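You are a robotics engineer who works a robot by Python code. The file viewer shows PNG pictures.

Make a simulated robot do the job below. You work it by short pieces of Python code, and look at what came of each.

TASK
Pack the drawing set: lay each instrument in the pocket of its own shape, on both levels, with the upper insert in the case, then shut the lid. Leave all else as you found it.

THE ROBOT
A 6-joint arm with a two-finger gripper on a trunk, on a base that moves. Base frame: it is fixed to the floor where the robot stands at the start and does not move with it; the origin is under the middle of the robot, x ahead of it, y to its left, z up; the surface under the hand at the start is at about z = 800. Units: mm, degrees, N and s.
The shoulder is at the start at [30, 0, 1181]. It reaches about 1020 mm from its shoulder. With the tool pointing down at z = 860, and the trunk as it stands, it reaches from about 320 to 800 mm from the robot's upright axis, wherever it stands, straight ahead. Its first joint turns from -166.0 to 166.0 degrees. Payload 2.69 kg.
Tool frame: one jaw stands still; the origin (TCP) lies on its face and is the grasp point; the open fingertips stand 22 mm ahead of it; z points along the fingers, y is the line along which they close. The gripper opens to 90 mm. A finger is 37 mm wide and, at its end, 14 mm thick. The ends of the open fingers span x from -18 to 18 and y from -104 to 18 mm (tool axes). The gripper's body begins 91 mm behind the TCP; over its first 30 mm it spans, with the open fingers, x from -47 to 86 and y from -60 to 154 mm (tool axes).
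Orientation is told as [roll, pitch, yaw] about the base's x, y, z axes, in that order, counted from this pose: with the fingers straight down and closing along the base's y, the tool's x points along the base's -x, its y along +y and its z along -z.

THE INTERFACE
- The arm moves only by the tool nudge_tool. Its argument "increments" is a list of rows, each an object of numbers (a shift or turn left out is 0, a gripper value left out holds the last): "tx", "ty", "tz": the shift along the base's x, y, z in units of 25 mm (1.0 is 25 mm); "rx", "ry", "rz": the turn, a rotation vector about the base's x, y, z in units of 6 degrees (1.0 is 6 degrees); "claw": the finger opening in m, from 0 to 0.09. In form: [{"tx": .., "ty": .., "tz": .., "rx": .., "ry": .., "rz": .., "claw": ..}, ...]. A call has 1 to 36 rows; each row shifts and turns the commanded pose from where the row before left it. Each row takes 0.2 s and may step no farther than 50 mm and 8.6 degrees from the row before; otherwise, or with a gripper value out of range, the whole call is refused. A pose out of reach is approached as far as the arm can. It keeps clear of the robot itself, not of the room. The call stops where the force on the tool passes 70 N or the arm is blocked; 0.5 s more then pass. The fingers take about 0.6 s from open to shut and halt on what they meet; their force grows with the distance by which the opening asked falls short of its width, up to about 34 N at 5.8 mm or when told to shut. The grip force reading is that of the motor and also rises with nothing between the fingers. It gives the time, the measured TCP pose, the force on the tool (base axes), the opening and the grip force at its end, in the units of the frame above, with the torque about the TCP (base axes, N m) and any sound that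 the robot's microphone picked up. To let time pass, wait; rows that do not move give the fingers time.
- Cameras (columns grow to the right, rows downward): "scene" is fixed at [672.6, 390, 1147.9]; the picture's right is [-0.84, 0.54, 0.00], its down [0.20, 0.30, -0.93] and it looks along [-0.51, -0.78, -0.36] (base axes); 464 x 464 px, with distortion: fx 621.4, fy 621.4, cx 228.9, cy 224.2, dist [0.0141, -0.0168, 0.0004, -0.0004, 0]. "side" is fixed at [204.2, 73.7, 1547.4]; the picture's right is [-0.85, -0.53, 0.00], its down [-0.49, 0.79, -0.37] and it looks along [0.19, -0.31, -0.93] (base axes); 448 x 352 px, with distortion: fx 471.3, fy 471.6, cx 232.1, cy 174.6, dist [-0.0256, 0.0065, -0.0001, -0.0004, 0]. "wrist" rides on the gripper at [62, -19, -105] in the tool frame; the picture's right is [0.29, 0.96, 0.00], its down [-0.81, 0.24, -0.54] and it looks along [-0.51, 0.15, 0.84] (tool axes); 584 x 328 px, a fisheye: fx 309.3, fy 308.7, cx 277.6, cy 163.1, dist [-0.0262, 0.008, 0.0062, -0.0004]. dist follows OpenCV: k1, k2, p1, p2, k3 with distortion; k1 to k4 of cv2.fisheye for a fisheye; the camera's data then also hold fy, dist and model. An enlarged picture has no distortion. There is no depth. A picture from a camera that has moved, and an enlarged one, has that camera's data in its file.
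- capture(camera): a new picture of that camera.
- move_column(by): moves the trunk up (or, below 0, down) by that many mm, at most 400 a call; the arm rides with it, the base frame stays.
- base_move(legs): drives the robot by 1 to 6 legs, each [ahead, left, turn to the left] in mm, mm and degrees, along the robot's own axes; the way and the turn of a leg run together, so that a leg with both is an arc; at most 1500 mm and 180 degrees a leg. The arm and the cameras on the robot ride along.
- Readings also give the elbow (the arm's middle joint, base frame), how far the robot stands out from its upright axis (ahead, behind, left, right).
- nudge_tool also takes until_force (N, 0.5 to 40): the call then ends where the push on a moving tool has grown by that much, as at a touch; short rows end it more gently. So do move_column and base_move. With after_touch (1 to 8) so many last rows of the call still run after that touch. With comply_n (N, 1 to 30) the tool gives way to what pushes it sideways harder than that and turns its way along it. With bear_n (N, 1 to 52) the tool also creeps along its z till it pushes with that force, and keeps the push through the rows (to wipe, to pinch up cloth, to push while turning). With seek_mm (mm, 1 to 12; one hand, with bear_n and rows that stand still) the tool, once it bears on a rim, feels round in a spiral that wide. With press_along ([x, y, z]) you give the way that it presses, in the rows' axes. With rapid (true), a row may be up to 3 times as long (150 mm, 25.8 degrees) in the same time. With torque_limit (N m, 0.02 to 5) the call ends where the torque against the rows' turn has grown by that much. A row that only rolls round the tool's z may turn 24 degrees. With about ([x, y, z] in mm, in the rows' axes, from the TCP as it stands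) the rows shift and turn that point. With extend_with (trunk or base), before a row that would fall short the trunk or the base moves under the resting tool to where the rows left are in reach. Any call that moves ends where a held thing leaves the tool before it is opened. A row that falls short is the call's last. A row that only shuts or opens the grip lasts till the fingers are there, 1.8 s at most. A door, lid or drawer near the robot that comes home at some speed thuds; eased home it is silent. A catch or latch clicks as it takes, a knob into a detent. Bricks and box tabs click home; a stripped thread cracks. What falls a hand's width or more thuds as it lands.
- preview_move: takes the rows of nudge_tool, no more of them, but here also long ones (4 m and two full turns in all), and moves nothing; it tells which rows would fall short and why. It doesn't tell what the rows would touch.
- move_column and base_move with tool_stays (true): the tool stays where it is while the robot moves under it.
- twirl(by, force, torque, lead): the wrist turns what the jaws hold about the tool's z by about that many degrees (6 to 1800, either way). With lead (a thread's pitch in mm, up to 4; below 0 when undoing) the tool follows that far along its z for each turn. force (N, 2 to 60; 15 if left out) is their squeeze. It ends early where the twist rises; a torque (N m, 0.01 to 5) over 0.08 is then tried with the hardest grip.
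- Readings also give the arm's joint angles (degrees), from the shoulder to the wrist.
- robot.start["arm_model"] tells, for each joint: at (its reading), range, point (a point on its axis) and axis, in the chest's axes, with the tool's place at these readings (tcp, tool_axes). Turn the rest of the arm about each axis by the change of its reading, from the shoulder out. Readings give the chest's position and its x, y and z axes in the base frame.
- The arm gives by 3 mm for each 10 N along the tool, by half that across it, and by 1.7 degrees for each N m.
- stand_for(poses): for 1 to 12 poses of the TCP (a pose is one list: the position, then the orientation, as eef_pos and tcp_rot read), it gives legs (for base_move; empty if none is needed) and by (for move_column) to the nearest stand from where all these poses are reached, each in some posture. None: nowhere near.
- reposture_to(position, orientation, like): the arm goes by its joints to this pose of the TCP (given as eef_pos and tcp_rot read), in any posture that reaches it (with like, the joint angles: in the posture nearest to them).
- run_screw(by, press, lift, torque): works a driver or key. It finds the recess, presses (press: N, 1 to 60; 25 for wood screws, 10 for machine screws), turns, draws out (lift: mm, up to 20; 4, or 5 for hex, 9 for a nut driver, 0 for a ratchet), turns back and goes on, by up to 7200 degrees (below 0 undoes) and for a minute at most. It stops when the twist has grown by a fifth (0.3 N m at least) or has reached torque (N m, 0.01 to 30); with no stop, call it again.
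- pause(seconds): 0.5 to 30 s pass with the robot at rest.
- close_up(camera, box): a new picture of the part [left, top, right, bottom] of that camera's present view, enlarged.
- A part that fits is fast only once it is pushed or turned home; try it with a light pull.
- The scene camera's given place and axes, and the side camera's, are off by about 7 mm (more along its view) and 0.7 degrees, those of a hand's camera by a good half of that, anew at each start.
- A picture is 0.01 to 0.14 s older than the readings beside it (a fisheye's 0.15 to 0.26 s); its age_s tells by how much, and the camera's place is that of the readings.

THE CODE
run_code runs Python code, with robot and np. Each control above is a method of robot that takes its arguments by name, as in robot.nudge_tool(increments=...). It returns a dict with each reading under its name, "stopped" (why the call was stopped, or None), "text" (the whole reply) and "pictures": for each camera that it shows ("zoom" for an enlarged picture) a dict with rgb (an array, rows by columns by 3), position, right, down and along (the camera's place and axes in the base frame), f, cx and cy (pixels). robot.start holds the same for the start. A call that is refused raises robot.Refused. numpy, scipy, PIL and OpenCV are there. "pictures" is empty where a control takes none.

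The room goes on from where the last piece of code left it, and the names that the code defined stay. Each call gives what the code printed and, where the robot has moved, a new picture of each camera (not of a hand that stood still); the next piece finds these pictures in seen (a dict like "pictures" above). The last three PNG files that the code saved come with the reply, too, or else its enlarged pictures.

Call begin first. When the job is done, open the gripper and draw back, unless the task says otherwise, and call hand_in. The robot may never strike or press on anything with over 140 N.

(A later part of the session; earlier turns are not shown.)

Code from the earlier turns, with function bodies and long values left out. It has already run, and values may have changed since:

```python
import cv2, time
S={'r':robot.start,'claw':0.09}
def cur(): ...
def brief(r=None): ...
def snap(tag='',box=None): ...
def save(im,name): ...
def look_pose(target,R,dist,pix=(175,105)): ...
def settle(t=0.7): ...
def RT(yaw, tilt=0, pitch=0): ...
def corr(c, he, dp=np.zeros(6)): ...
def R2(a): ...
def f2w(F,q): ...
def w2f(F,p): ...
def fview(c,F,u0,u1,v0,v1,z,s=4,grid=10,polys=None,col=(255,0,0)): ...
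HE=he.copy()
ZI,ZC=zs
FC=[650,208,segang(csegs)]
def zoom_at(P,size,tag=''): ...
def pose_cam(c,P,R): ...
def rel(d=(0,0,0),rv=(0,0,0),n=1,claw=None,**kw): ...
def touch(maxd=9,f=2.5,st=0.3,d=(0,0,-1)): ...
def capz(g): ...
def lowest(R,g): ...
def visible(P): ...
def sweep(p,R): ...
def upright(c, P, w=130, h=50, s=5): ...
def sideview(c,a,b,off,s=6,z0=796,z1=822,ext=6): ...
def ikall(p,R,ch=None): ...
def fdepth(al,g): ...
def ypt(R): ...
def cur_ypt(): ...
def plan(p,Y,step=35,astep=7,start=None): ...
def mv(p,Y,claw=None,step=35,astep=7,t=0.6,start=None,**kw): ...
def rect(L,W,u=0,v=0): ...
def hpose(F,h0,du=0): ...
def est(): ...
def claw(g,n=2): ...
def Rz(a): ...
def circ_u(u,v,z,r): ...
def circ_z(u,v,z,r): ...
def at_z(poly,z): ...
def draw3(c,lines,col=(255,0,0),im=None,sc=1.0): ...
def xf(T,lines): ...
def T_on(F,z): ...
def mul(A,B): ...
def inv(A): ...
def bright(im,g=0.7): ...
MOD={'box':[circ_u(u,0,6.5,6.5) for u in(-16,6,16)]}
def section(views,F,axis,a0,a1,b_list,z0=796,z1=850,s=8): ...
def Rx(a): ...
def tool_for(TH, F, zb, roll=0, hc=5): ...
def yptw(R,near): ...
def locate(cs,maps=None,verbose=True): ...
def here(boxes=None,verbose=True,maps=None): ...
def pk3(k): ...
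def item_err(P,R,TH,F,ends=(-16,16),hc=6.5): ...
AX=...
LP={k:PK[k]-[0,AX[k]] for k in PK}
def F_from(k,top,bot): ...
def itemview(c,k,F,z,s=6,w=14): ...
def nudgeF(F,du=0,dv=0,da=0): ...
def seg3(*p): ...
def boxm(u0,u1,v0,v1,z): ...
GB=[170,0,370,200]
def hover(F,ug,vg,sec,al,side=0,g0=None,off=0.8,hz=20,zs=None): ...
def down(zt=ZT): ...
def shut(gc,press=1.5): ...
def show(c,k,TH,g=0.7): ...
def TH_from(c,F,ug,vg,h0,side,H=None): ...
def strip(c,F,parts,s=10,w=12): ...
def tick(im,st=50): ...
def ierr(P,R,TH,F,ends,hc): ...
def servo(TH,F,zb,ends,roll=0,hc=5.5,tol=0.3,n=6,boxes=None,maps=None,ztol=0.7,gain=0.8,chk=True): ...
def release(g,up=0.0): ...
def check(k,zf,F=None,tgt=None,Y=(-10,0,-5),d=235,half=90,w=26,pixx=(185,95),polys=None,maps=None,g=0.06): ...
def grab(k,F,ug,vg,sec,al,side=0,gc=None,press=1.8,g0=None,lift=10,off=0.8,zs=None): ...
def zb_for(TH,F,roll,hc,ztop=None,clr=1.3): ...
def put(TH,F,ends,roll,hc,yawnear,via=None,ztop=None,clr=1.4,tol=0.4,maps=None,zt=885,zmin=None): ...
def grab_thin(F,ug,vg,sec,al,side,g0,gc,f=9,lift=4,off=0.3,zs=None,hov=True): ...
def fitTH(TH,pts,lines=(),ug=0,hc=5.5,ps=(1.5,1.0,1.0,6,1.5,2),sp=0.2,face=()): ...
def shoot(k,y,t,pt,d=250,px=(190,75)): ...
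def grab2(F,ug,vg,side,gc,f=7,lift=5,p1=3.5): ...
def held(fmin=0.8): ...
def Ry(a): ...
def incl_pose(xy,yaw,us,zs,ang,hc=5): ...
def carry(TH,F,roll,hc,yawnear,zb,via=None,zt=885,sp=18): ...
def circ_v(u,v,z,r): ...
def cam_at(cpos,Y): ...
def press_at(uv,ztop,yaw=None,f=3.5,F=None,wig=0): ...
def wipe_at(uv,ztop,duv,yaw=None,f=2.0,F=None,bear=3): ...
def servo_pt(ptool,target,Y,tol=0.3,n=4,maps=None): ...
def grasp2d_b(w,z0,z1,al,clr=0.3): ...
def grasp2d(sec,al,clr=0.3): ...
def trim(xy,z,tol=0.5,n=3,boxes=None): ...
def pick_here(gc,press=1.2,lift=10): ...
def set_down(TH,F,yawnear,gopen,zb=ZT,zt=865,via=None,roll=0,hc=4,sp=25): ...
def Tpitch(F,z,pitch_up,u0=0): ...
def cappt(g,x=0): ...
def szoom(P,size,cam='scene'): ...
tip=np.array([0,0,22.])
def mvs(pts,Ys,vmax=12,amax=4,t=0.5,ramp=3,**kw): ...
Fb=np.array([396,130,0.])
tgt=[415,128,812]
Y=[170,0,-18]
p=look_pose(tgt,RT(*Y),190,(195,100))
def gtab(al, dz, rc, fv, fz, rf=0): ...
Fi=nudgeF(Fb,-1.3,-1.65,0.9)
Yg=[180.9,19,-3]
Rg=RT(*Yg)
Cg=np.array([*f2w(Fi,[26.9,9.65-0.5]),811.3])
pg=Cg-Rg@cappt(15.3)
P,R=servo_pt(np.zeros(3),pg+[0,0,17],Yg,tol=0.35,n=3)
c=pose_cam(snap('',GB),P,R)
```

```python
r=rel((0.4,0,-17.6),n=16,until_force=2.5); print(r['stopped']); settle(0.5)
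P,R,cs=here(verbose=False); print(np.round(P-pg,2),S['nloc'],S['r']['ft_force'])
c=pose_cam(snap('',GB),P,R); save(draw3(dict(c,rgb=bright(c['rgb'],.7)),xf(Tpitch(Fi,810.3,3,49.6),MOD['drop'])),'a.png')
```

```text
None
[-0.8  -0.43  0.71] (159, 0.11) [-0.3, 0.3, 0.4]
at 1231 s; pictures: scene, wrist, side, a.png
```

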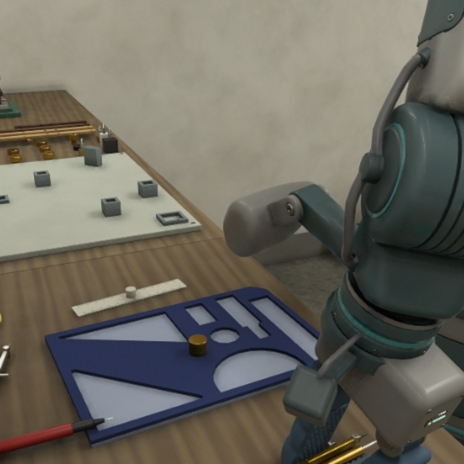

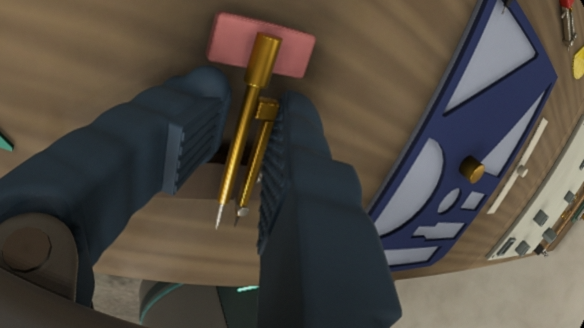

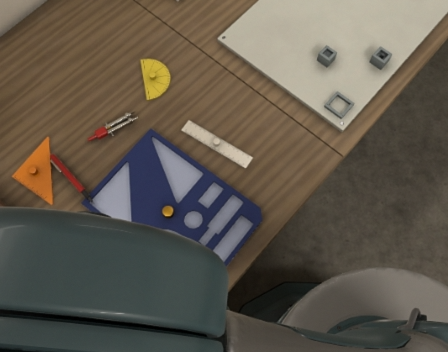

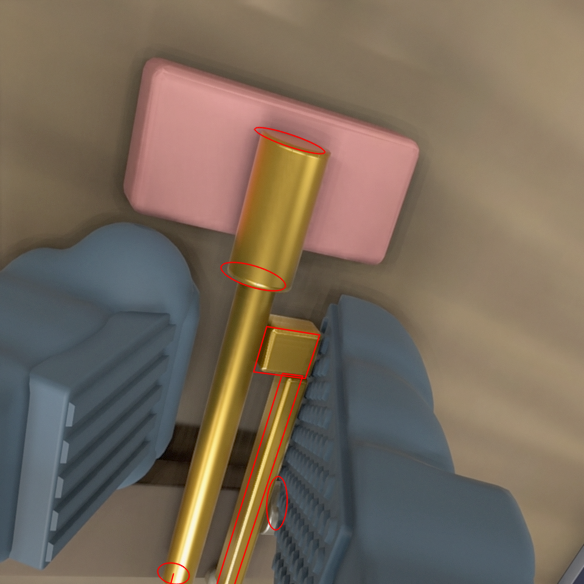

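```python
rel((1.2,0,-0.7),n=2,until_force=2.5); settle(0.5)
r=claw(13.0,n=5); brief()
P,R,cs=here(verbose=False); print(np.round(P-pg,2)); c1=pose_cam(snap('',GB),P,R)
TH=mul(inv((P,R)),Tpitch(Fi,810.3,3,49.6))
r=rel((0,0,10),n=5); print(r['stopped']); settle(0.5); brief(); S['gheld']=S['r']['finger_gap']; S['stop']=None
c2=corr(snap('',GB),HE); c3=corr(snap('',[140,40,340,240]),HE)
save(np.hstack([show(c1,'drop',TH),show(c2,'drop',TH)]),'a.png'); save(cv2.resize(show(c3,'drop',TH),None,fx=1.5,fy=1.5,interpolation=cv2.INTER_CUBIC),'b.png')
```

```text
t 1234.1 pos [421.1, 121.0, 824.8] rot [18.9, 2.8, -179.0] F [0.4, 0.1, 0.7] T [0.03, 0.02, -0.02] gap 14.0 gf 4.6 stop None
[ 0.91  0.63 -0.15]
None
t 1236.0 pos [421.0, 119.7, 833.5] rot [19.0, 2.9, -178.9] F [-0.4, 0.8, -0.9] T [0.0, -0.01, -0.02] gap 14.0 gf 4.6 stop None
at 1236 s; pictures: scene, wrist, side, a.png, b.png
```

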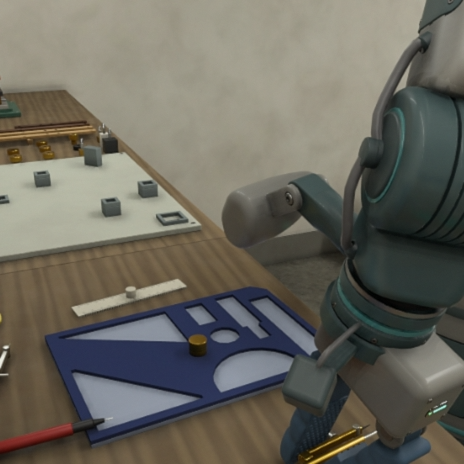

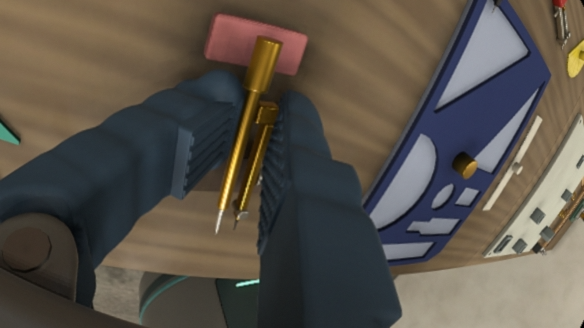

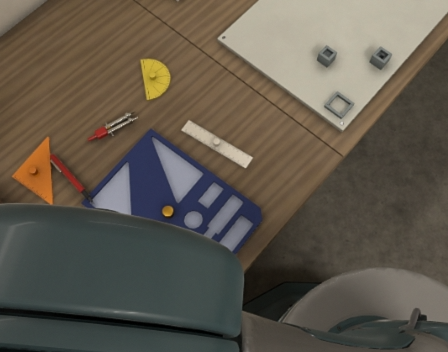

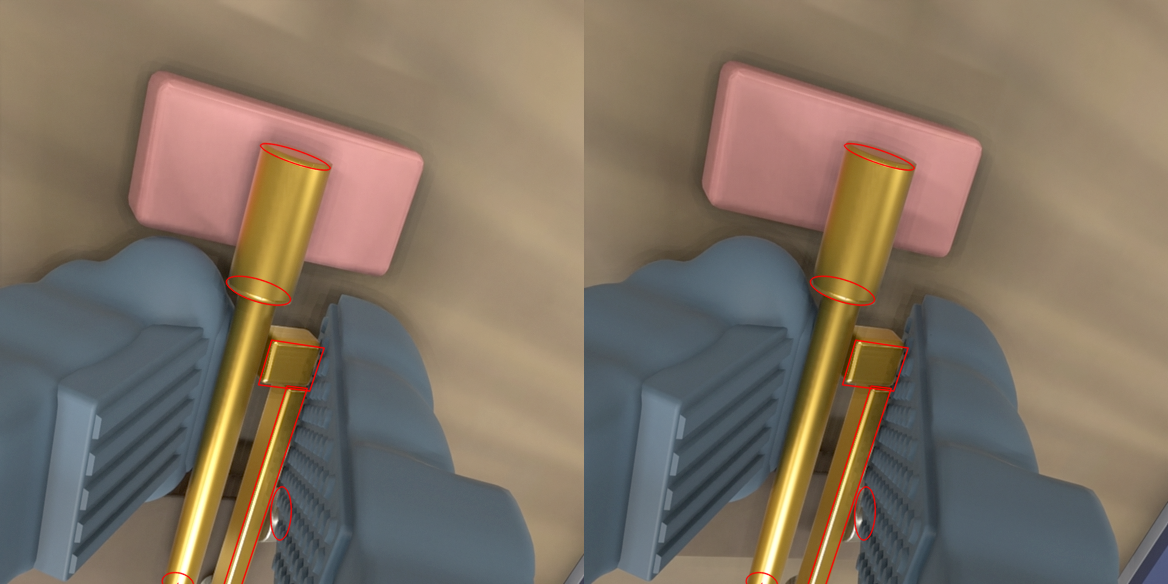

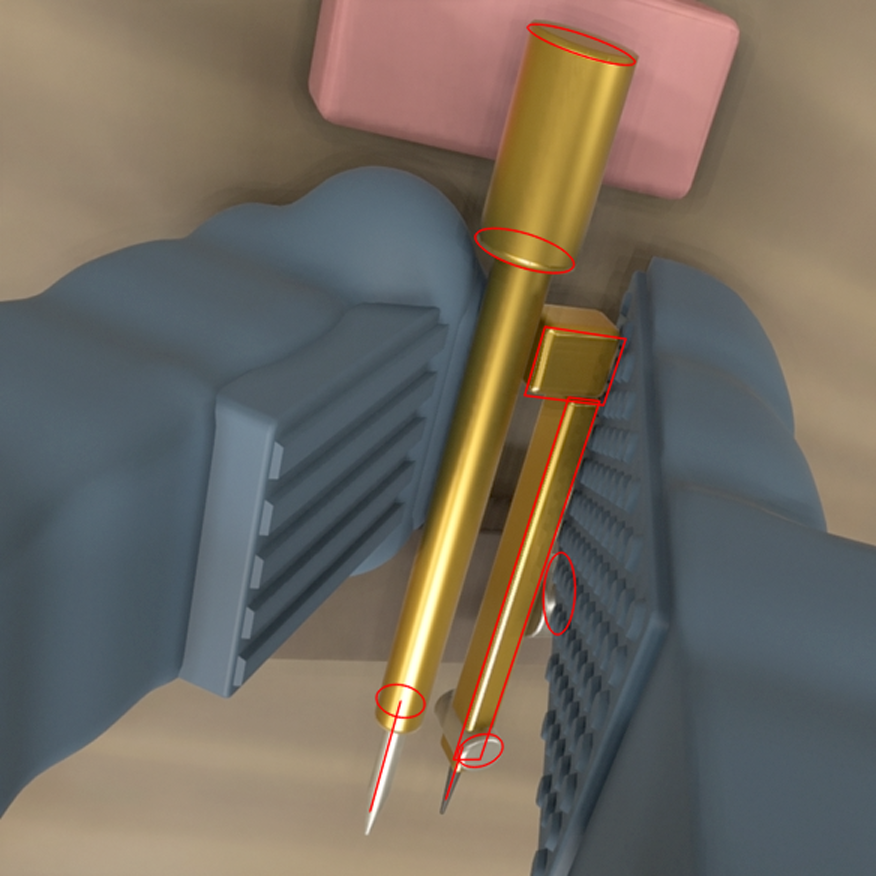

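```python
q=lambda x,y:np.array([(x+.5)/1.5-.5,(y+.5)/1.5-.5])
pts=[(c3,q(367,834),(-33.9,0,5)),(c3,q(442,813),(-31.5,-10,5)),(c3,q(583,43),(66.2,0,5)),(c3,q(398,716),(-14,0,5)),(c3,q(544,330),(39.7,-3.3,8.2)),(c3,q(529,393),(31.8,-3.3,8.2)),(c3,q(477,752),(-17.5,-10,10.3))]
TH2=fitTH(TH,pts,ug=27,hc=5,ps=(1.5,1,1,6,3,2),sp=0.25)
save(cv2.resize(show(c3,'drop',TH2),None,fx=1.5,fy=1.5,interpolation=cv2.INTER_CUBIC),'b.png')
Fp=np.array([*f2w(FC,[0,AX['drop']]),FC[2]]); T=tool_for(TH2,Fp,ZC+5); print(T[0],ypt(T[1]), zb_for(TH2,Fp,0,5)-ZC)
```

```text
fit [-0.8  -0.21 -0.54  8.08  3.36 -1.25] sd [0.28 0.26 0.61 1.63 0.45 0.24] res [-0.15 -0.16 -0.22 -0.4  -0.33 -0.01 -0.04 -0.08  0.45 -0.38 -0.08  0.29
  0.41  0.76]
[660.86662058 103.15878872 833.83412145] [172.00811373  26.99015637  -3.05316439] 7.61775107164442
at 1236 s; pictures: b.png
```

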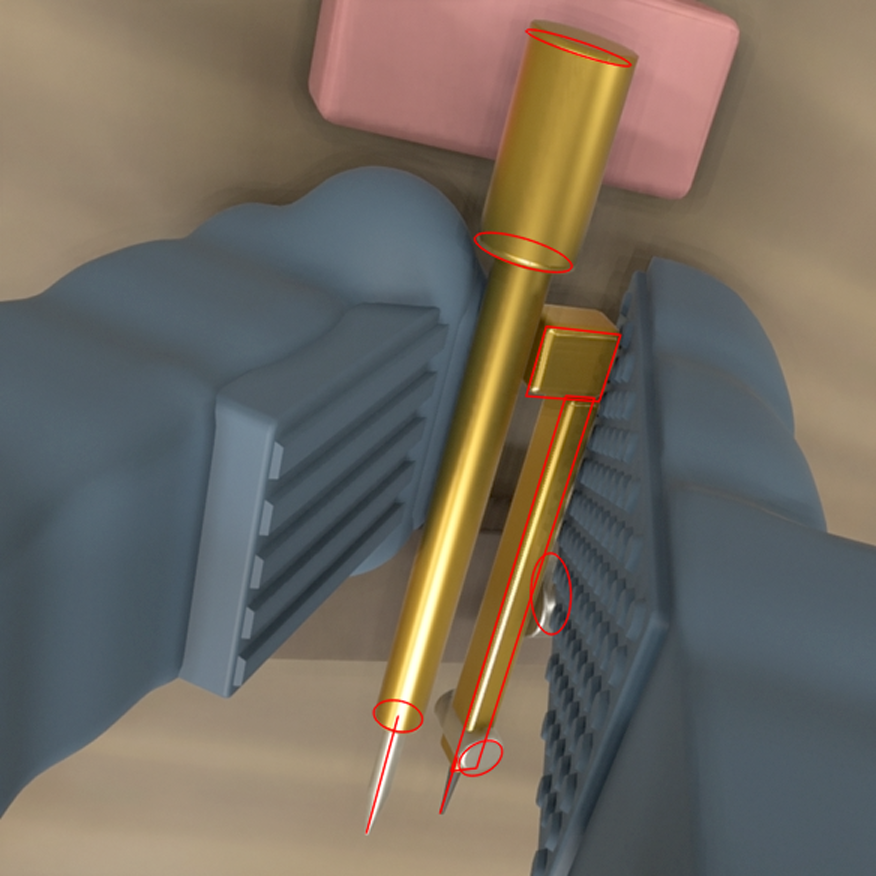

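```python
TH=TH2; roll=7.5
zb=zb_for(TH,Fp,roll,5,clr=1.2); T=tool_for(TH,Fp,zb+6,roll,5); Yp=yptw(T[1],170); print(zb-ZC,T[0],Yp)
p0=cur()[0]
mvs([[p0[0],p0[1],866],[*T[0][:2],866],T[0]+[0,0,14]],[cur_ypt(),Yp,Yp]); held(); brief()
P,R,cs=here(); mv(T[0],Yp,start=(P,R),step=4,until_force=4); held()
P,R,cs=servo(TH,Fp,zb+6,(-30,60),roll,5,tol=0.4,n=3,ztol=1)
c=pose_cam(snap('',[140,40,340,240]),P,R); im=show(c,'drop',TH); im=draw3(dict(c,rgb=im),[pk3('drop')] if np.ndim(pk3('drop'))==2 else pk3('drop'),(0,255,0))
save(cv2.resize(im,None,fx=1.5,fy=1.5,interpolation=cv2.INTER_CUBIC),'b.png')
```

```text
5.8913900181026975 [660.61346864 101.66187481 839.66102291] [171.59555865  19.48107506  -3.23675295]
t 1242.1 pos [661.4, 100.5, 854.6] rot [19.5, 3.6, 171.5] F [-0.4, -0.4, 0.0] T [-0.02, 0.01, 0.01] gap 14.0 gf 5.1 stop None
loc [658.79 100.73 854.33] [171.06  19.36  -3.51] d [-1.82  1.22 -0.59  0.1   0.03 -0.4 ] sd [0.06 0.07 0.1 ] n 177 res 0.18
  err [[-0.04, 1.57, -0.05], [-0.04, 1.08, -0.26]] rv [ 0.01 -0.14  0.31] (192, 0.17)
  err [[-0.18, 1.02, 0.08], [-0.18, 1.26, -0.2]] rv [ 0.01 -0.18 -0.15] (199, 0.26)
  err [[0.2, 0.45, 0.6], [0.2, 0.72, 0.23]] rv [-0.06 -0.23 -0.17] (187, 0.25)
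  err [[0.23, 0.42, 0.61], [0.23, 0.7, 0.22]] rv [-0.05 -0.24 -0.18] (187, 0.25)
at 1248 s; pictures: scene, wrist, side, b.png
```

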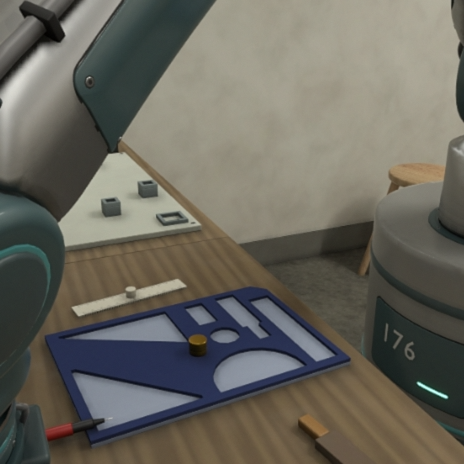

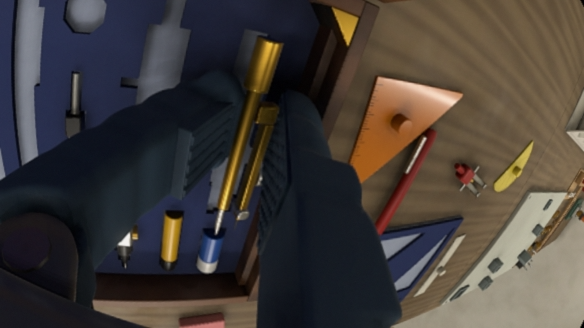

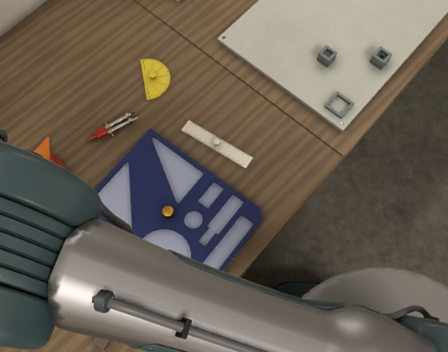

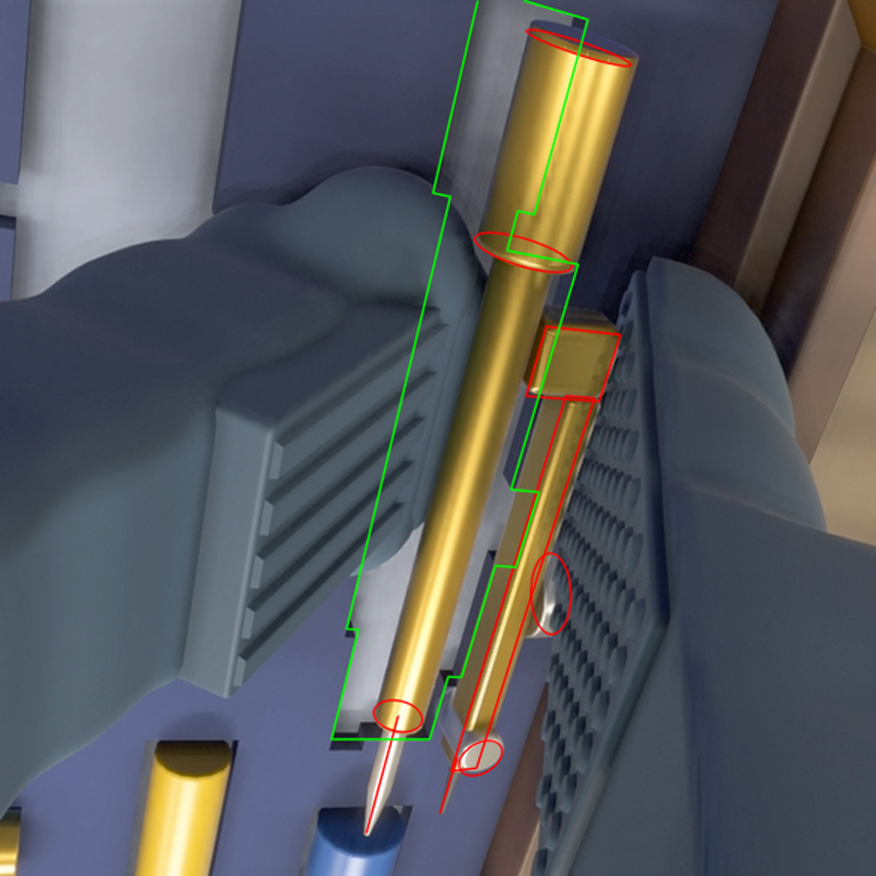

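```python
for X in [(39.7,-12,8.2),(31.8,-12,8.2),(10,-11.8,8),(25,0,5),(40,0,5),(10,0,5)]:
    print(X,np.round(TH[1]@np.array(X)+TH[0],2))
print('capsule',capz(15),'gap',S['r']['finger_gap'])
d=R2(FC[2])@np.array([-0.2,-0.7]); r=rel((*d,-6.3),n=10,until_force=3); print(r['stopped']); settle(0.5); held()
P,R,cs=servo(TH,Fp,zb,(-30,60),roll,5,tol=0.3,n=5,ztol=0.7); brief()
print('tips',P[2]-np.array(fdepth(ypt(R)[1],15))-ZC)
c=pose_cam(snap('',[140,40,340,240]),P,R); im=show(c,'drop',TH); im=draw3(dict(c,rgb=im),[pk3('drop')] if np.ndim(pk3('drop'))==2 else pk3('drop'),(0,255,0))
save(cv2.resize(im,None,fx=1.5,fy=1.5,interpolation=cv2.INTER_CUBIC),'b.png')
```

```text
(39.7, -12, 8.2) [10.88  0.1  10.72]
(31.8, -12, 8.2) [ 2.99  0.1  10.25]
(10, -11.8, 8) [-18.77  -0.19   9.02]
(25, 0, 5) [ -3.63 -12.05   7.26]
(40, 0, 5) [ 11.34 -12.04   8.16]
(10, 0, 5) [-18.6  -12.07   6.35]
capsule (-22, np.float64(6.348524622757239)) gap 14.0
stopped in row 3: the force on the tool changed by as much as was asked; the commanded pose now lies on the row's line, as far along as the tool got
  err [[0.54, -0.78, 7.42], [0.54, -0.45, 7.22]] rv [ 0.13 -0.15 -0.21] (188, 0.24)
  err [[0.27, -0.69, 7.42], [0.27, -0.4, 7.15]] rv [ 0.13 -0.2  -0.19] (182, 0.2)
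  err [[0.5, -1.0, 7.51], [0.5, -0.63, 7.21]] rv [ 0.03 -0.2  -0.24] (192, 0.2)
  err [[0.46, -0.15, 7.26], [0.46, -0.55, 6.91]] rv [ 0.07 -0.24  0.25] (183, 0.22)
  err [[0.43, 0.73, 6.68], [0.43, 0.32, 6.58]] rv [ 0.01 -0.07  0.26] (187, 0.19)
  err [[0.47, 0.68, 6.77], [0.47, 0.26, 6.48]] rv [ 0.03 -0.19  0.26] (186, 0.22)
t 1258.8 pos [661.6, 100.1, 840.1] rot [19.5, 3.0, 171.8] F [0.9, 2.8, 2.0] T [0.05, 0.01, -0.03] gap 14.0 gf 5.2 stop None
tips [7.79722707 7.79113083]
at 1259 s; pictures: scene, wrist, side, b.png
```

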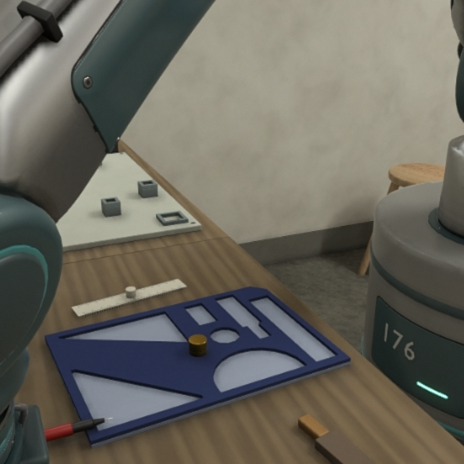

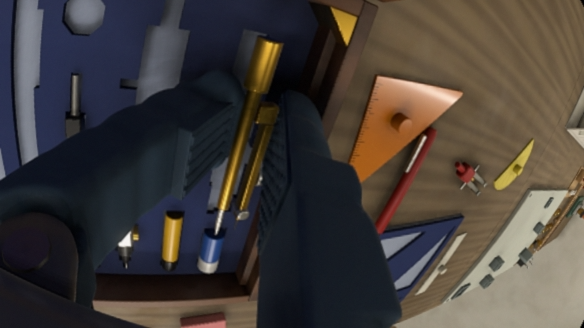

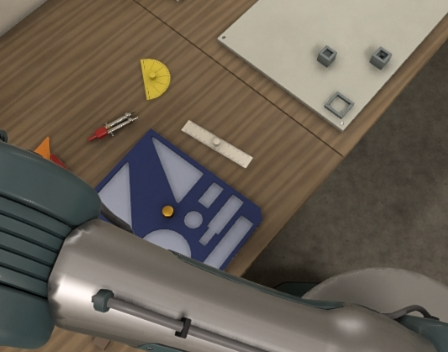

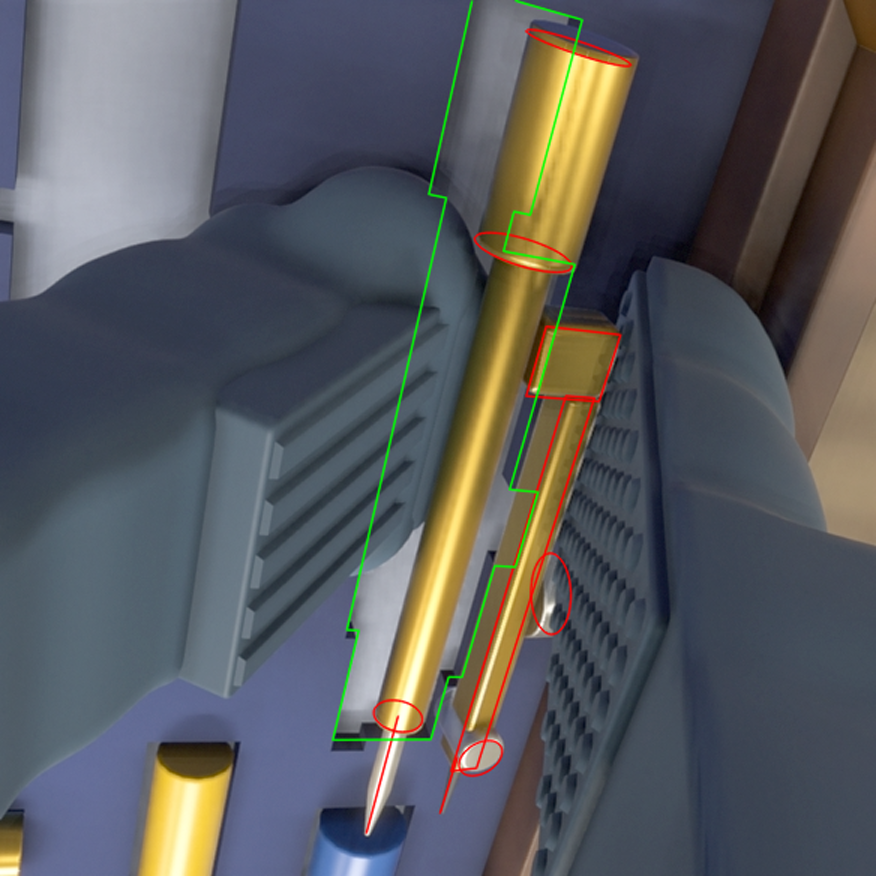

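```python
d=R2(FC[2])@np.array([-0.3,1.2]); rel((*d,1.5),n=2); settle(0.5); brief()
Fp2=nudgeF(Fp,0,1.4); P,R,cs=servo(TH,Fp2,zb+8,(-30,60),roll,5,tol=0.35,n=2,ztol=1.2)
r=rel((0,0,-8),n=20,until_force=2); print(r['stopped']); settle(0.5); held(); brief()
P,R,cs=here(verbose=False); e=item_err(P,R,TH,Fp,(-30,60),5); e[:,2]-=zb; print(np.round(e,2),'tips',P[2]-np.array(fdepth(ypt(R)[1],15))-ZC)
```

```text
t 1260.0 pos [661.0, 101.2, 841.9] rot [19.7, 3.1, 171.8] F [0.9, -0.6, -0.1] T [-0.01, -0.01, 0.01] gap 14.0 gf 4.4 stop None
  err [[-0.04, -1.02, 0.64], [-0.04, -1.44, 0.31]] rv [ 0.11 -0.23  0.27] (185, 0.25)
  err [[0.28, -0.08, -0.23], [0.28, 0.22, -0.58]] rv [ 0.15 -0.25 -0.19] (199, 0.17)
stopped in row 7: the force on the tool changed by as much as was asked; the commanded pose now lies on the row's line, as far along as the tool got
t 1263.8 pos [662.0, 102.1, 839.5] rot [19.7, 3.0, 172.3] F [0.4, 0.2, 0.7] T [0.0, -0.02, 0.03] gap 14.0 gf 5.1 stop None
[[-0.13  1.    6.02]
 [-0.13  1.34  5.63]] tips [7.01493626 6.9540527 ]
at 1264 s; pictures: scene, wrist, side, 2018_zoom.png, 2021_zoom.png, 2022_zoom.png
```

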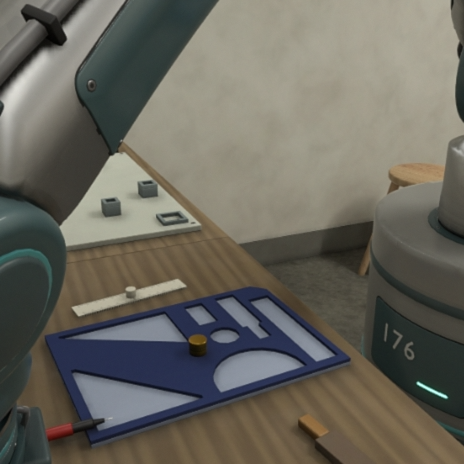

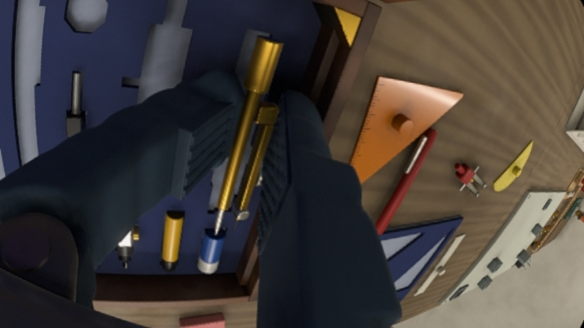

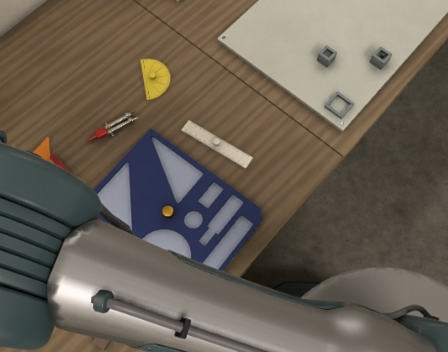

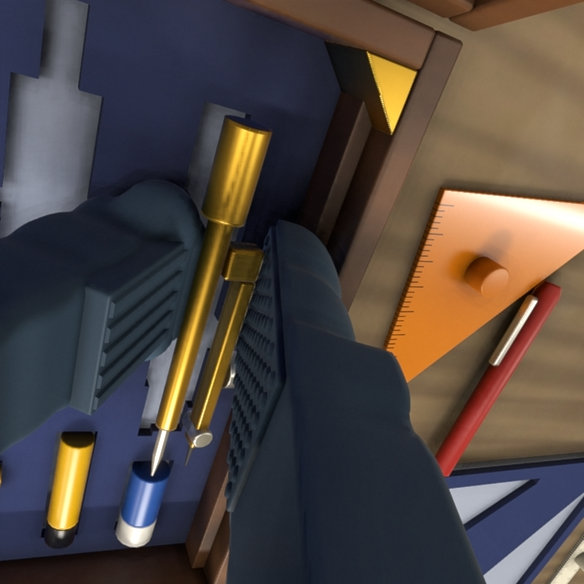

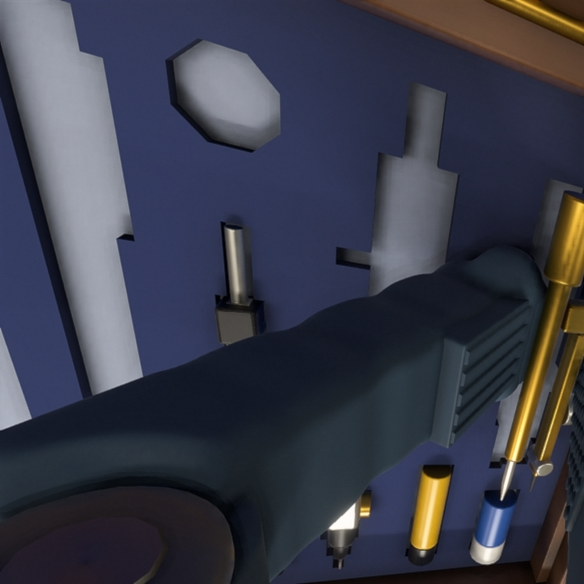

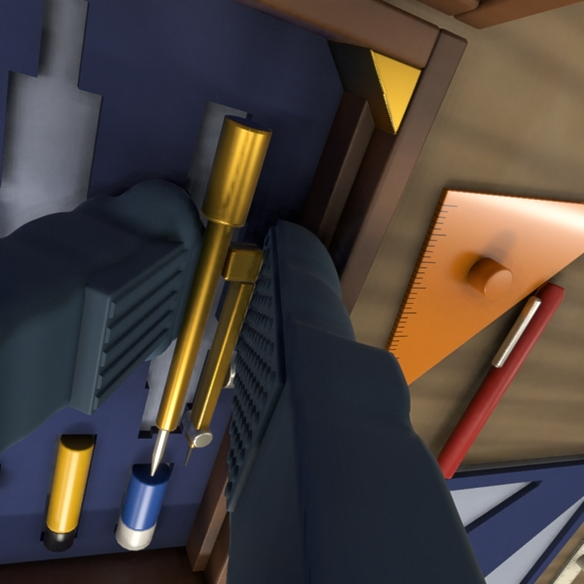

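```python
rel((0,0,2.0),n=2); roll=12
zb=zb_for(TH,Fp,roll,5,clr=1.8); print(zb-ZC)
Fp2=nudgeF(Fp,0,1.6); P,R,cs=servo(TH,Fp2,zb+8,(-30,60),roll,5,tol=0.35,n=2,ztol=1.2)
for i in range(5):
    P,R,cs=here(verbose=False); e=item_err(P,R,TH,Fp,(-30,60),5); e[:,2]-=zb; h=e[:,2].mean()
    print(np.round(e,2).tolist(),'tips',np.round(P[2]-np.array(fdepth(ypt(R)[1],15))-ZC,1))
    if h<0.7: break
    r=rel((0,0,-h),n=int(h/0.45)+1,until_force=2); settle(0.5); held()
    if r['stopped']:
        P,R,cs=here(verbose=False); e=item_err(P,R,TH,Fp,(-30,60),5); e[:,2]-=zb; print(' stop',np.round(e,2).tolist(),S['r']['ft_force'])
        if e[:,2].mean()<1: break
        d=R2(FC[2])@np.array([0,0.7]); rel((*d,0.4),n=1); settle(0.5)
save(bright(snap('',GB)['rgb'],.6),'a.png')
```

```text
7.734498892907709
  err [[0.24, -0.66, -2.19], [0.24, -0.38, -2.54]] rv [ 4.61 -1.   -0.19] (206, 0.21)
  err [[0.08, -0.34, 0.67], [0.08, 0.07, 0.72]] rv [-0.4   0.1  -0.26] (196, 0.08)
[[0.08, 1.25, 8.65], [0.08, 1.67, 8.7]] tips [10.4 12.6]
 stop [[-0.53, 1.34, 5.22], [-0.53, 1.78, 5.29]] [0.6, 2.8, 0.3]
[[-0.99, 1.53, 5.66], [-0.99, 1.98, 5.64]] tips [7.3 9.6]
 stop [[-0.08, 1.91, 2.93], [-0.08, 2.39, 2.92]] [0.5, 2.7, 0.4]
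[[-0.55, 2.24, 3.46], [-0.56, 2.7, 3.46]] tips [5.1 7.4]
[[0.43, 2.9, 0.12], [0.43, 3.31, 0.16]] tips [1.8 4.1]
at 1276 s; pictures: scene, wrist, side, a.png
```

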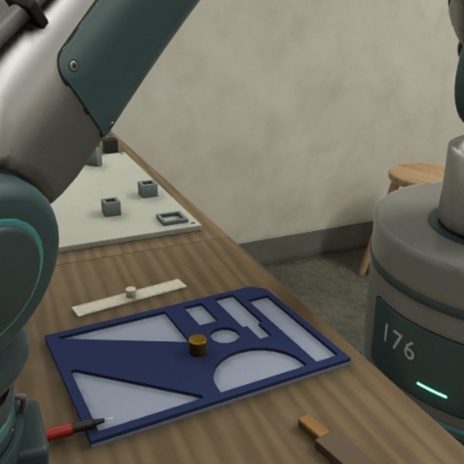

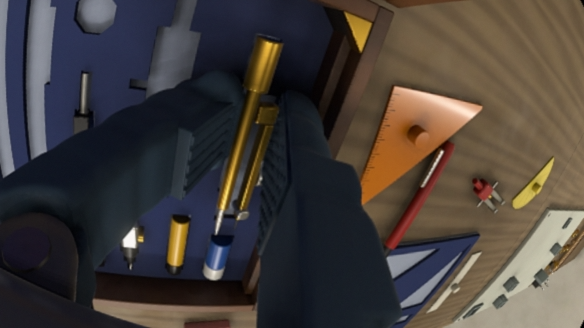

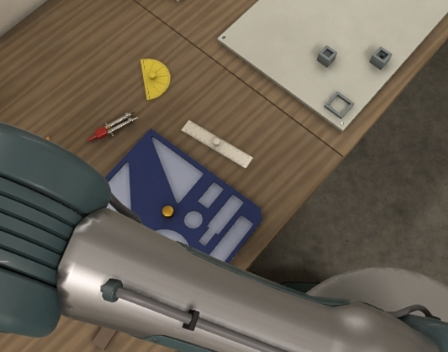

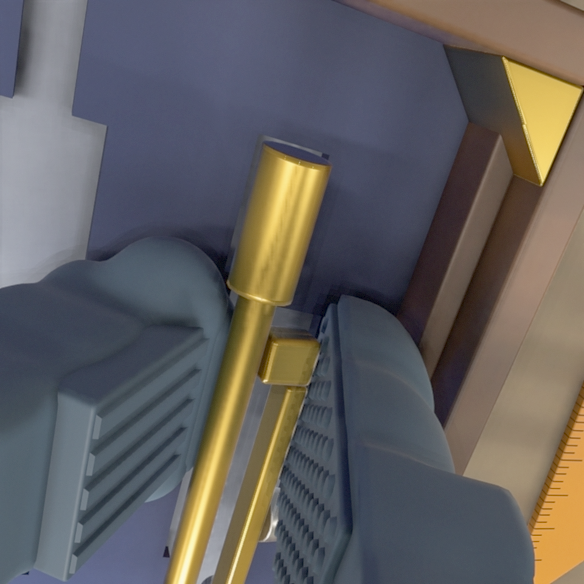

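```python
S['gheld']=None; S['stop']=None
r=rel((0,0,-0.7),n=2,until_force=2)
release(18.5); c=snap('',[140,40,340,240]); save(cv2.resize(bright(c['rgb'],.6),None,fx=1.5,fy=1.5,interpolation=cv2.INTER_CUBIC),'a.png')
d=R2(FC[2])@np.array([0,0.8]); rel((*d,6),n=3); rel((0,0,45),n=3); settle(0.5)
c,im=check('drop',ZC+1,Y=(160,0,-18),d=200,pixx=(195,100)); print(c['position']); save(im,'b.png')
```

```text
t 1277.7 pos [663.1, 103.1, 835.8] rot [14.6, 3.3, 172.0] F [-0.6, -0.6, -0.1] T [0.0, 0.02, 0.04] gap 18.8 gf 0.1 stop None
[ 652.41040021   76.87809941 1012.61583047]
at 1283 s; pictures: scene, wrist, side, a.png, b.png
```

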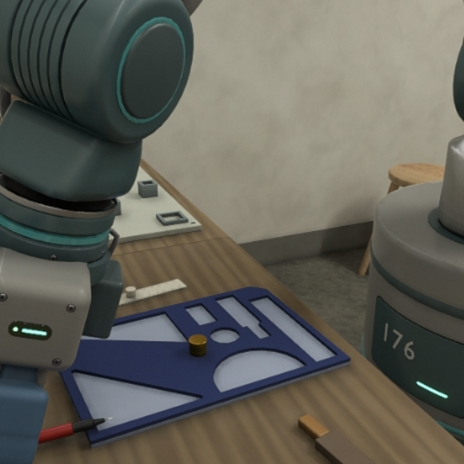

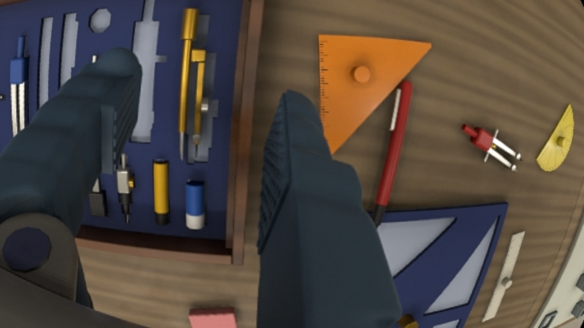

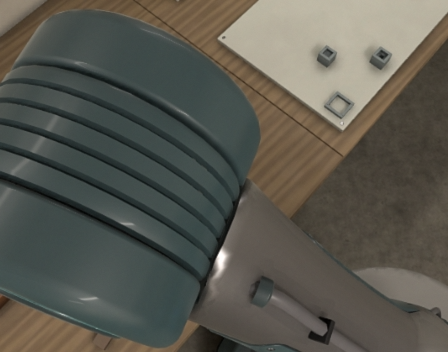

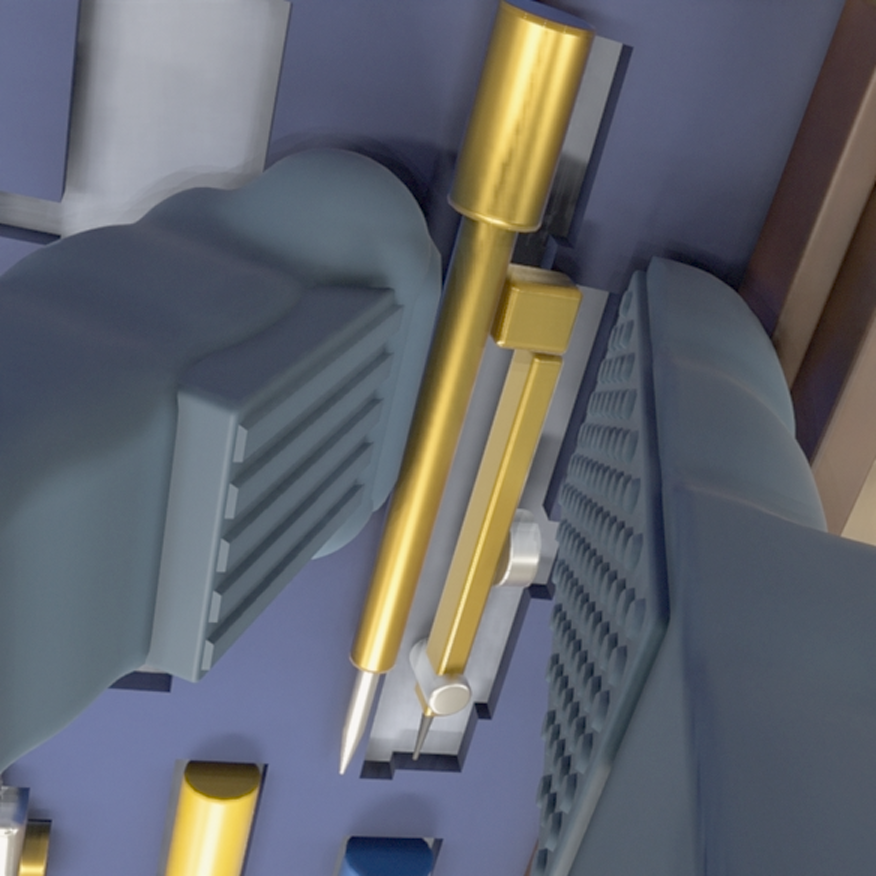

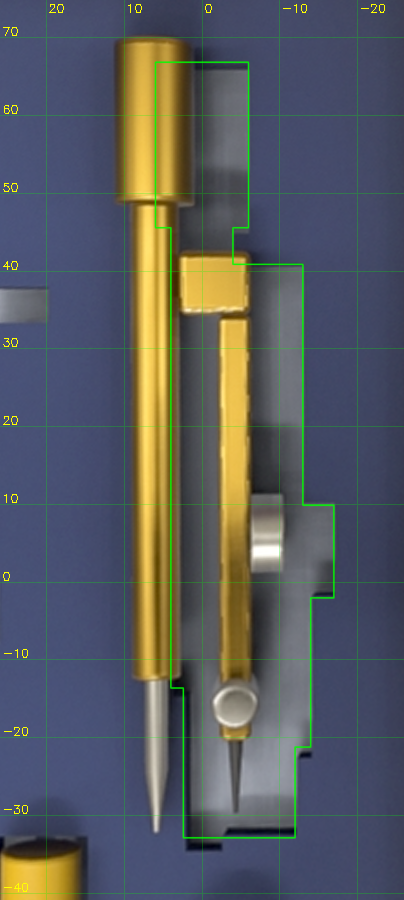

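```python
mv([640,110,900],[80,0,0],astep=8,claw=0.003,t=0); mv([680,110,880],[-9.6,0,0],astep=8)
wipe_at((54,5.1),821.8,(-3.3,-0.5),f=1.5,F=Fp,bear=2)
rel((0,0,25),n=2)
c,im=check('drop',ZC+4,Y=(-10,0,-20),d=190,pixx=(195,100)); print(w2f(Fp,c['position'][:2]),c['position']); save(im,'b.png')
```

```text
touch True tip z 821.88 [53.98525814  1.83634104]
t 1296.7 pos [686.2, 107.0, 843.8] rot [0.4, 0.0, -9.3] F [0.5, -1.1, 2.2] T [-0.02, -0.07, -0.02] gap 2.9 gf 0.1 stop None
after: tip z 821.47 [50.86747593  0.50755427]
[ 9.14302602 34.72112037] [ 649.09702368  147.82927056 1004.15559936]
at 1302 s; pictures: scene, wrist, side, b.png
```

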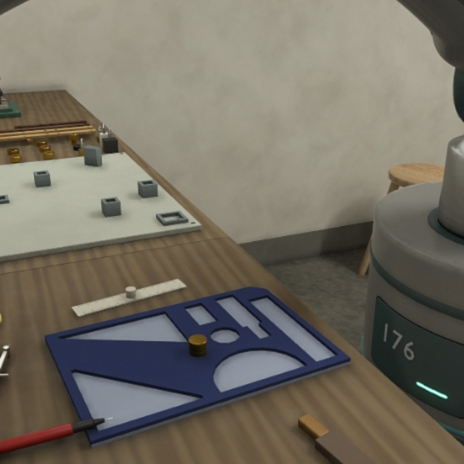

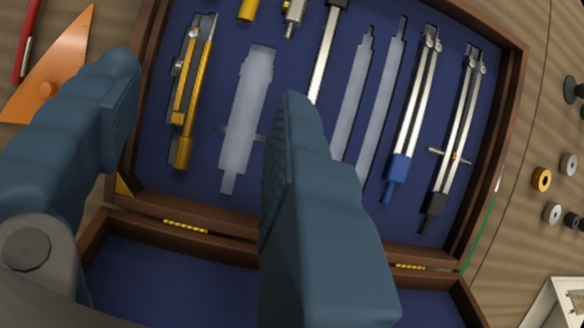

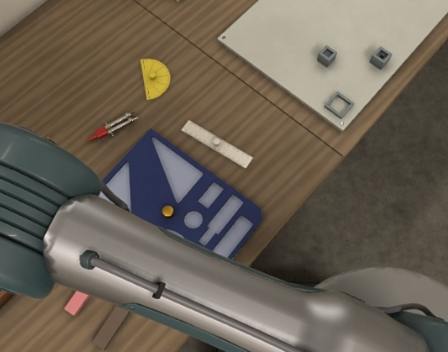

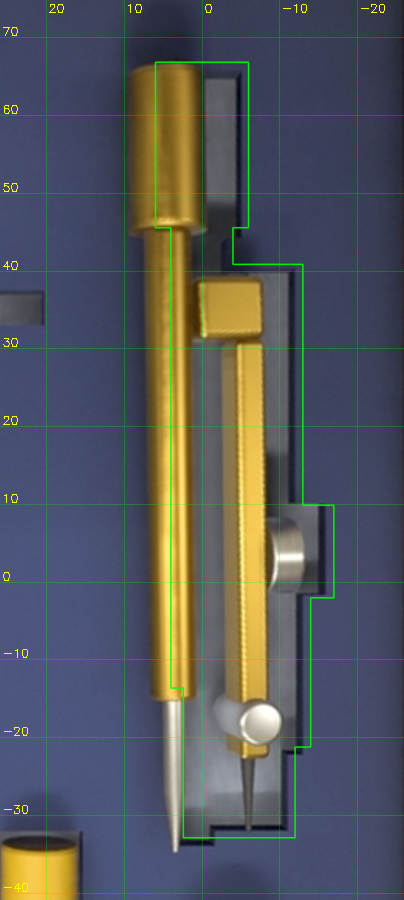

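```python
Yq=[-9.6,0,0]; Rq=RT(*Yq); tg=np.array([*f2w(Fp,[21.5,9.6]),ZC+1.0])
mv(tg-Rq@tip+[0,0,25],Yq,claw=0.003); P,R,cs=here(verbose=False); mv(tg-Rq@tip+[0,0,4],Yq,start=(P,R),step=5,until_force=3)
P,R=servo_pt(tip,tg,Yq,tol=0.45,n=3); print(w2f(Fp,(P+R@tip)[:2]),(P+R@tip)[2]-ZC,ypt(R))
d=R2(FC[2])@np.array([0,-2.0]); r=rel((*d,0),n=4,until_force=2.5); print(r['stopped'])
d=R2(FC[2])@np.array([1.2,-3.0]); r=rel((*d,0),n=7,until_force=2.5); print(r['stopped']); settle(0.5)
P,R,cs=here(verbose=False); print(w2f(Fp,(P+R@tip)[:2]),(P+R@tip)[2]-ZC,S['r']['ft_force'])
save(bright(snap('',[140,20,360,240])['rgb'],.6),'a.png')
```

```text
pt err [-0.06  0.24 -0.02] (164, 0.1)
[21.40369114  9.82205644] 0.9824880396191702 [-9.745931    0.11322273  0.15505719]
None
None
[22.40722258  4.30731646] 1.781833533034387 [1.4, 1.9, 0.1]
at 1310 s; pictures: scene, wrist, side, a.png
```

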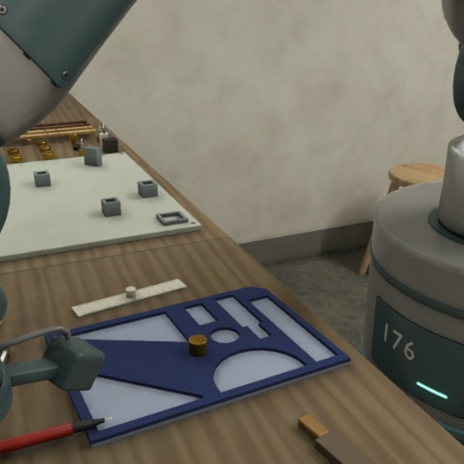

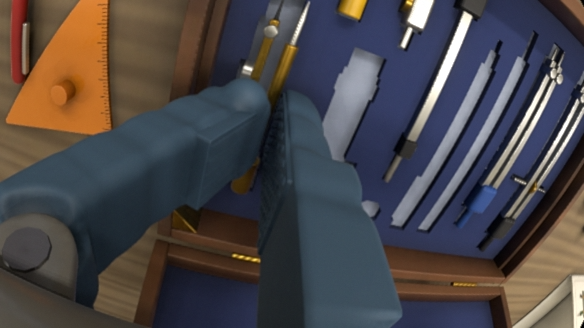

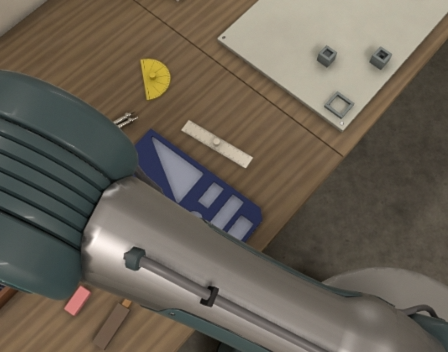

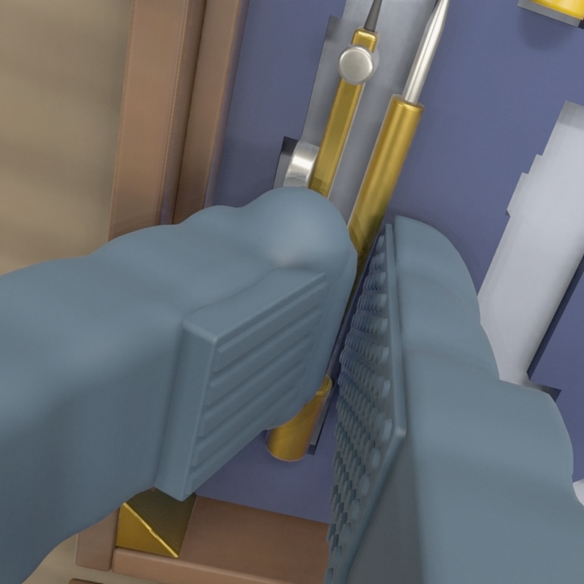

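```python
d=R2(FC[2])@np.array([0,2.0]); rel((*d,0),n=2); rel((0,0,35),n=3)
c,im=check('drop',ZC+1.5,Y=(-10,0,-20),d=190,pixx=(195,100)); print(w2f(Fp,c['position'][:2]),c['position']); 
save(fview(c,Fp,-42,72,-22,18,ZC,9,5,[LP['drop']],(0,255,0)),'b.png'); save(c['rgb'],'a.png')
```

```text
[ 9.6126367  33.47678919] [ 649.35256961  146.5240539  1001.78057906]
at 1314 s; pictures: scene, wrist, side, b.png, a.png
```

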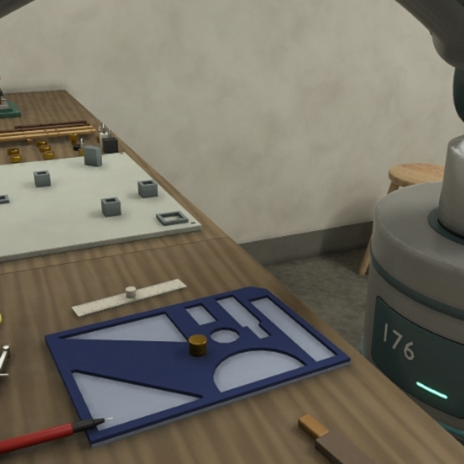

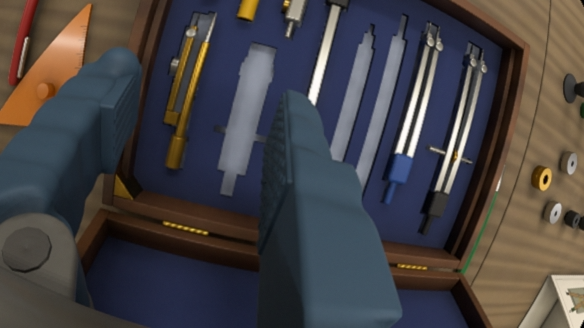

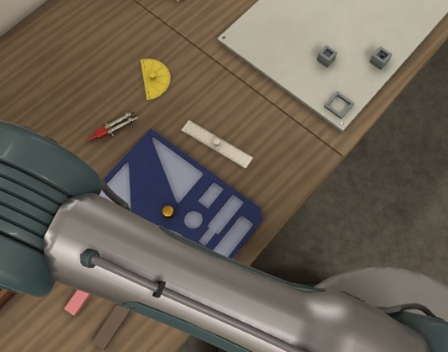

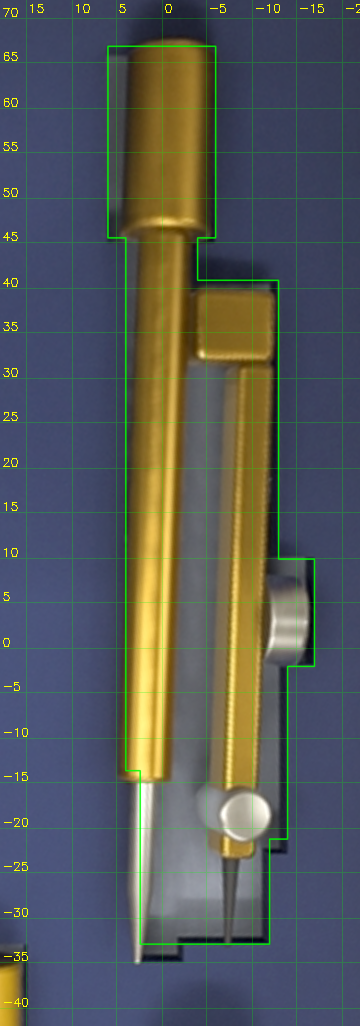

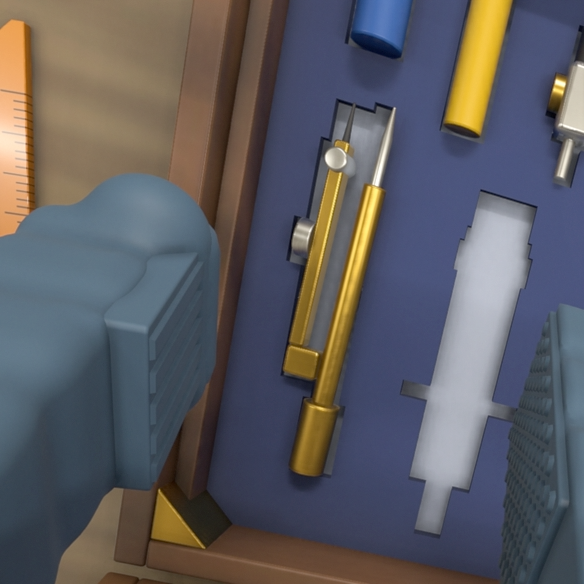

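```python
wipe_at((0,4.0),817.8,(1.4,-2.6),f=1.5,F=Fp,bear=2)
rel((0,0,25),n=2)
c,im=check('drop',ZC+1.5,Y=(-10,0,-20),d=190,pixx=(195,100))
save(fview(c,Fp,-42,72,-22,18,ZC,9,5,[LP['drop']],(0,255,0)),'b.png')
save(draw3(c,xf(T_on(Fp,ZC-4),MOD['drop'])),'a.png')
```

```text
touch True tip z 815.6 [-0.77969847 -0.40219422]
t 1324.7 pos [636.5, 112.9, 837.8] rot [0.3, -0.1, -9.3] F [0.1, 1.7, 2.6] T [0.05, 0.01, -0.02] gap 3.4 gf 0.1 stop None
after: tip z 815.77 [ 0.79435474 -3.15272673]
at 1330 s; pictures: scene, wrist, side, b.png, a.png
```

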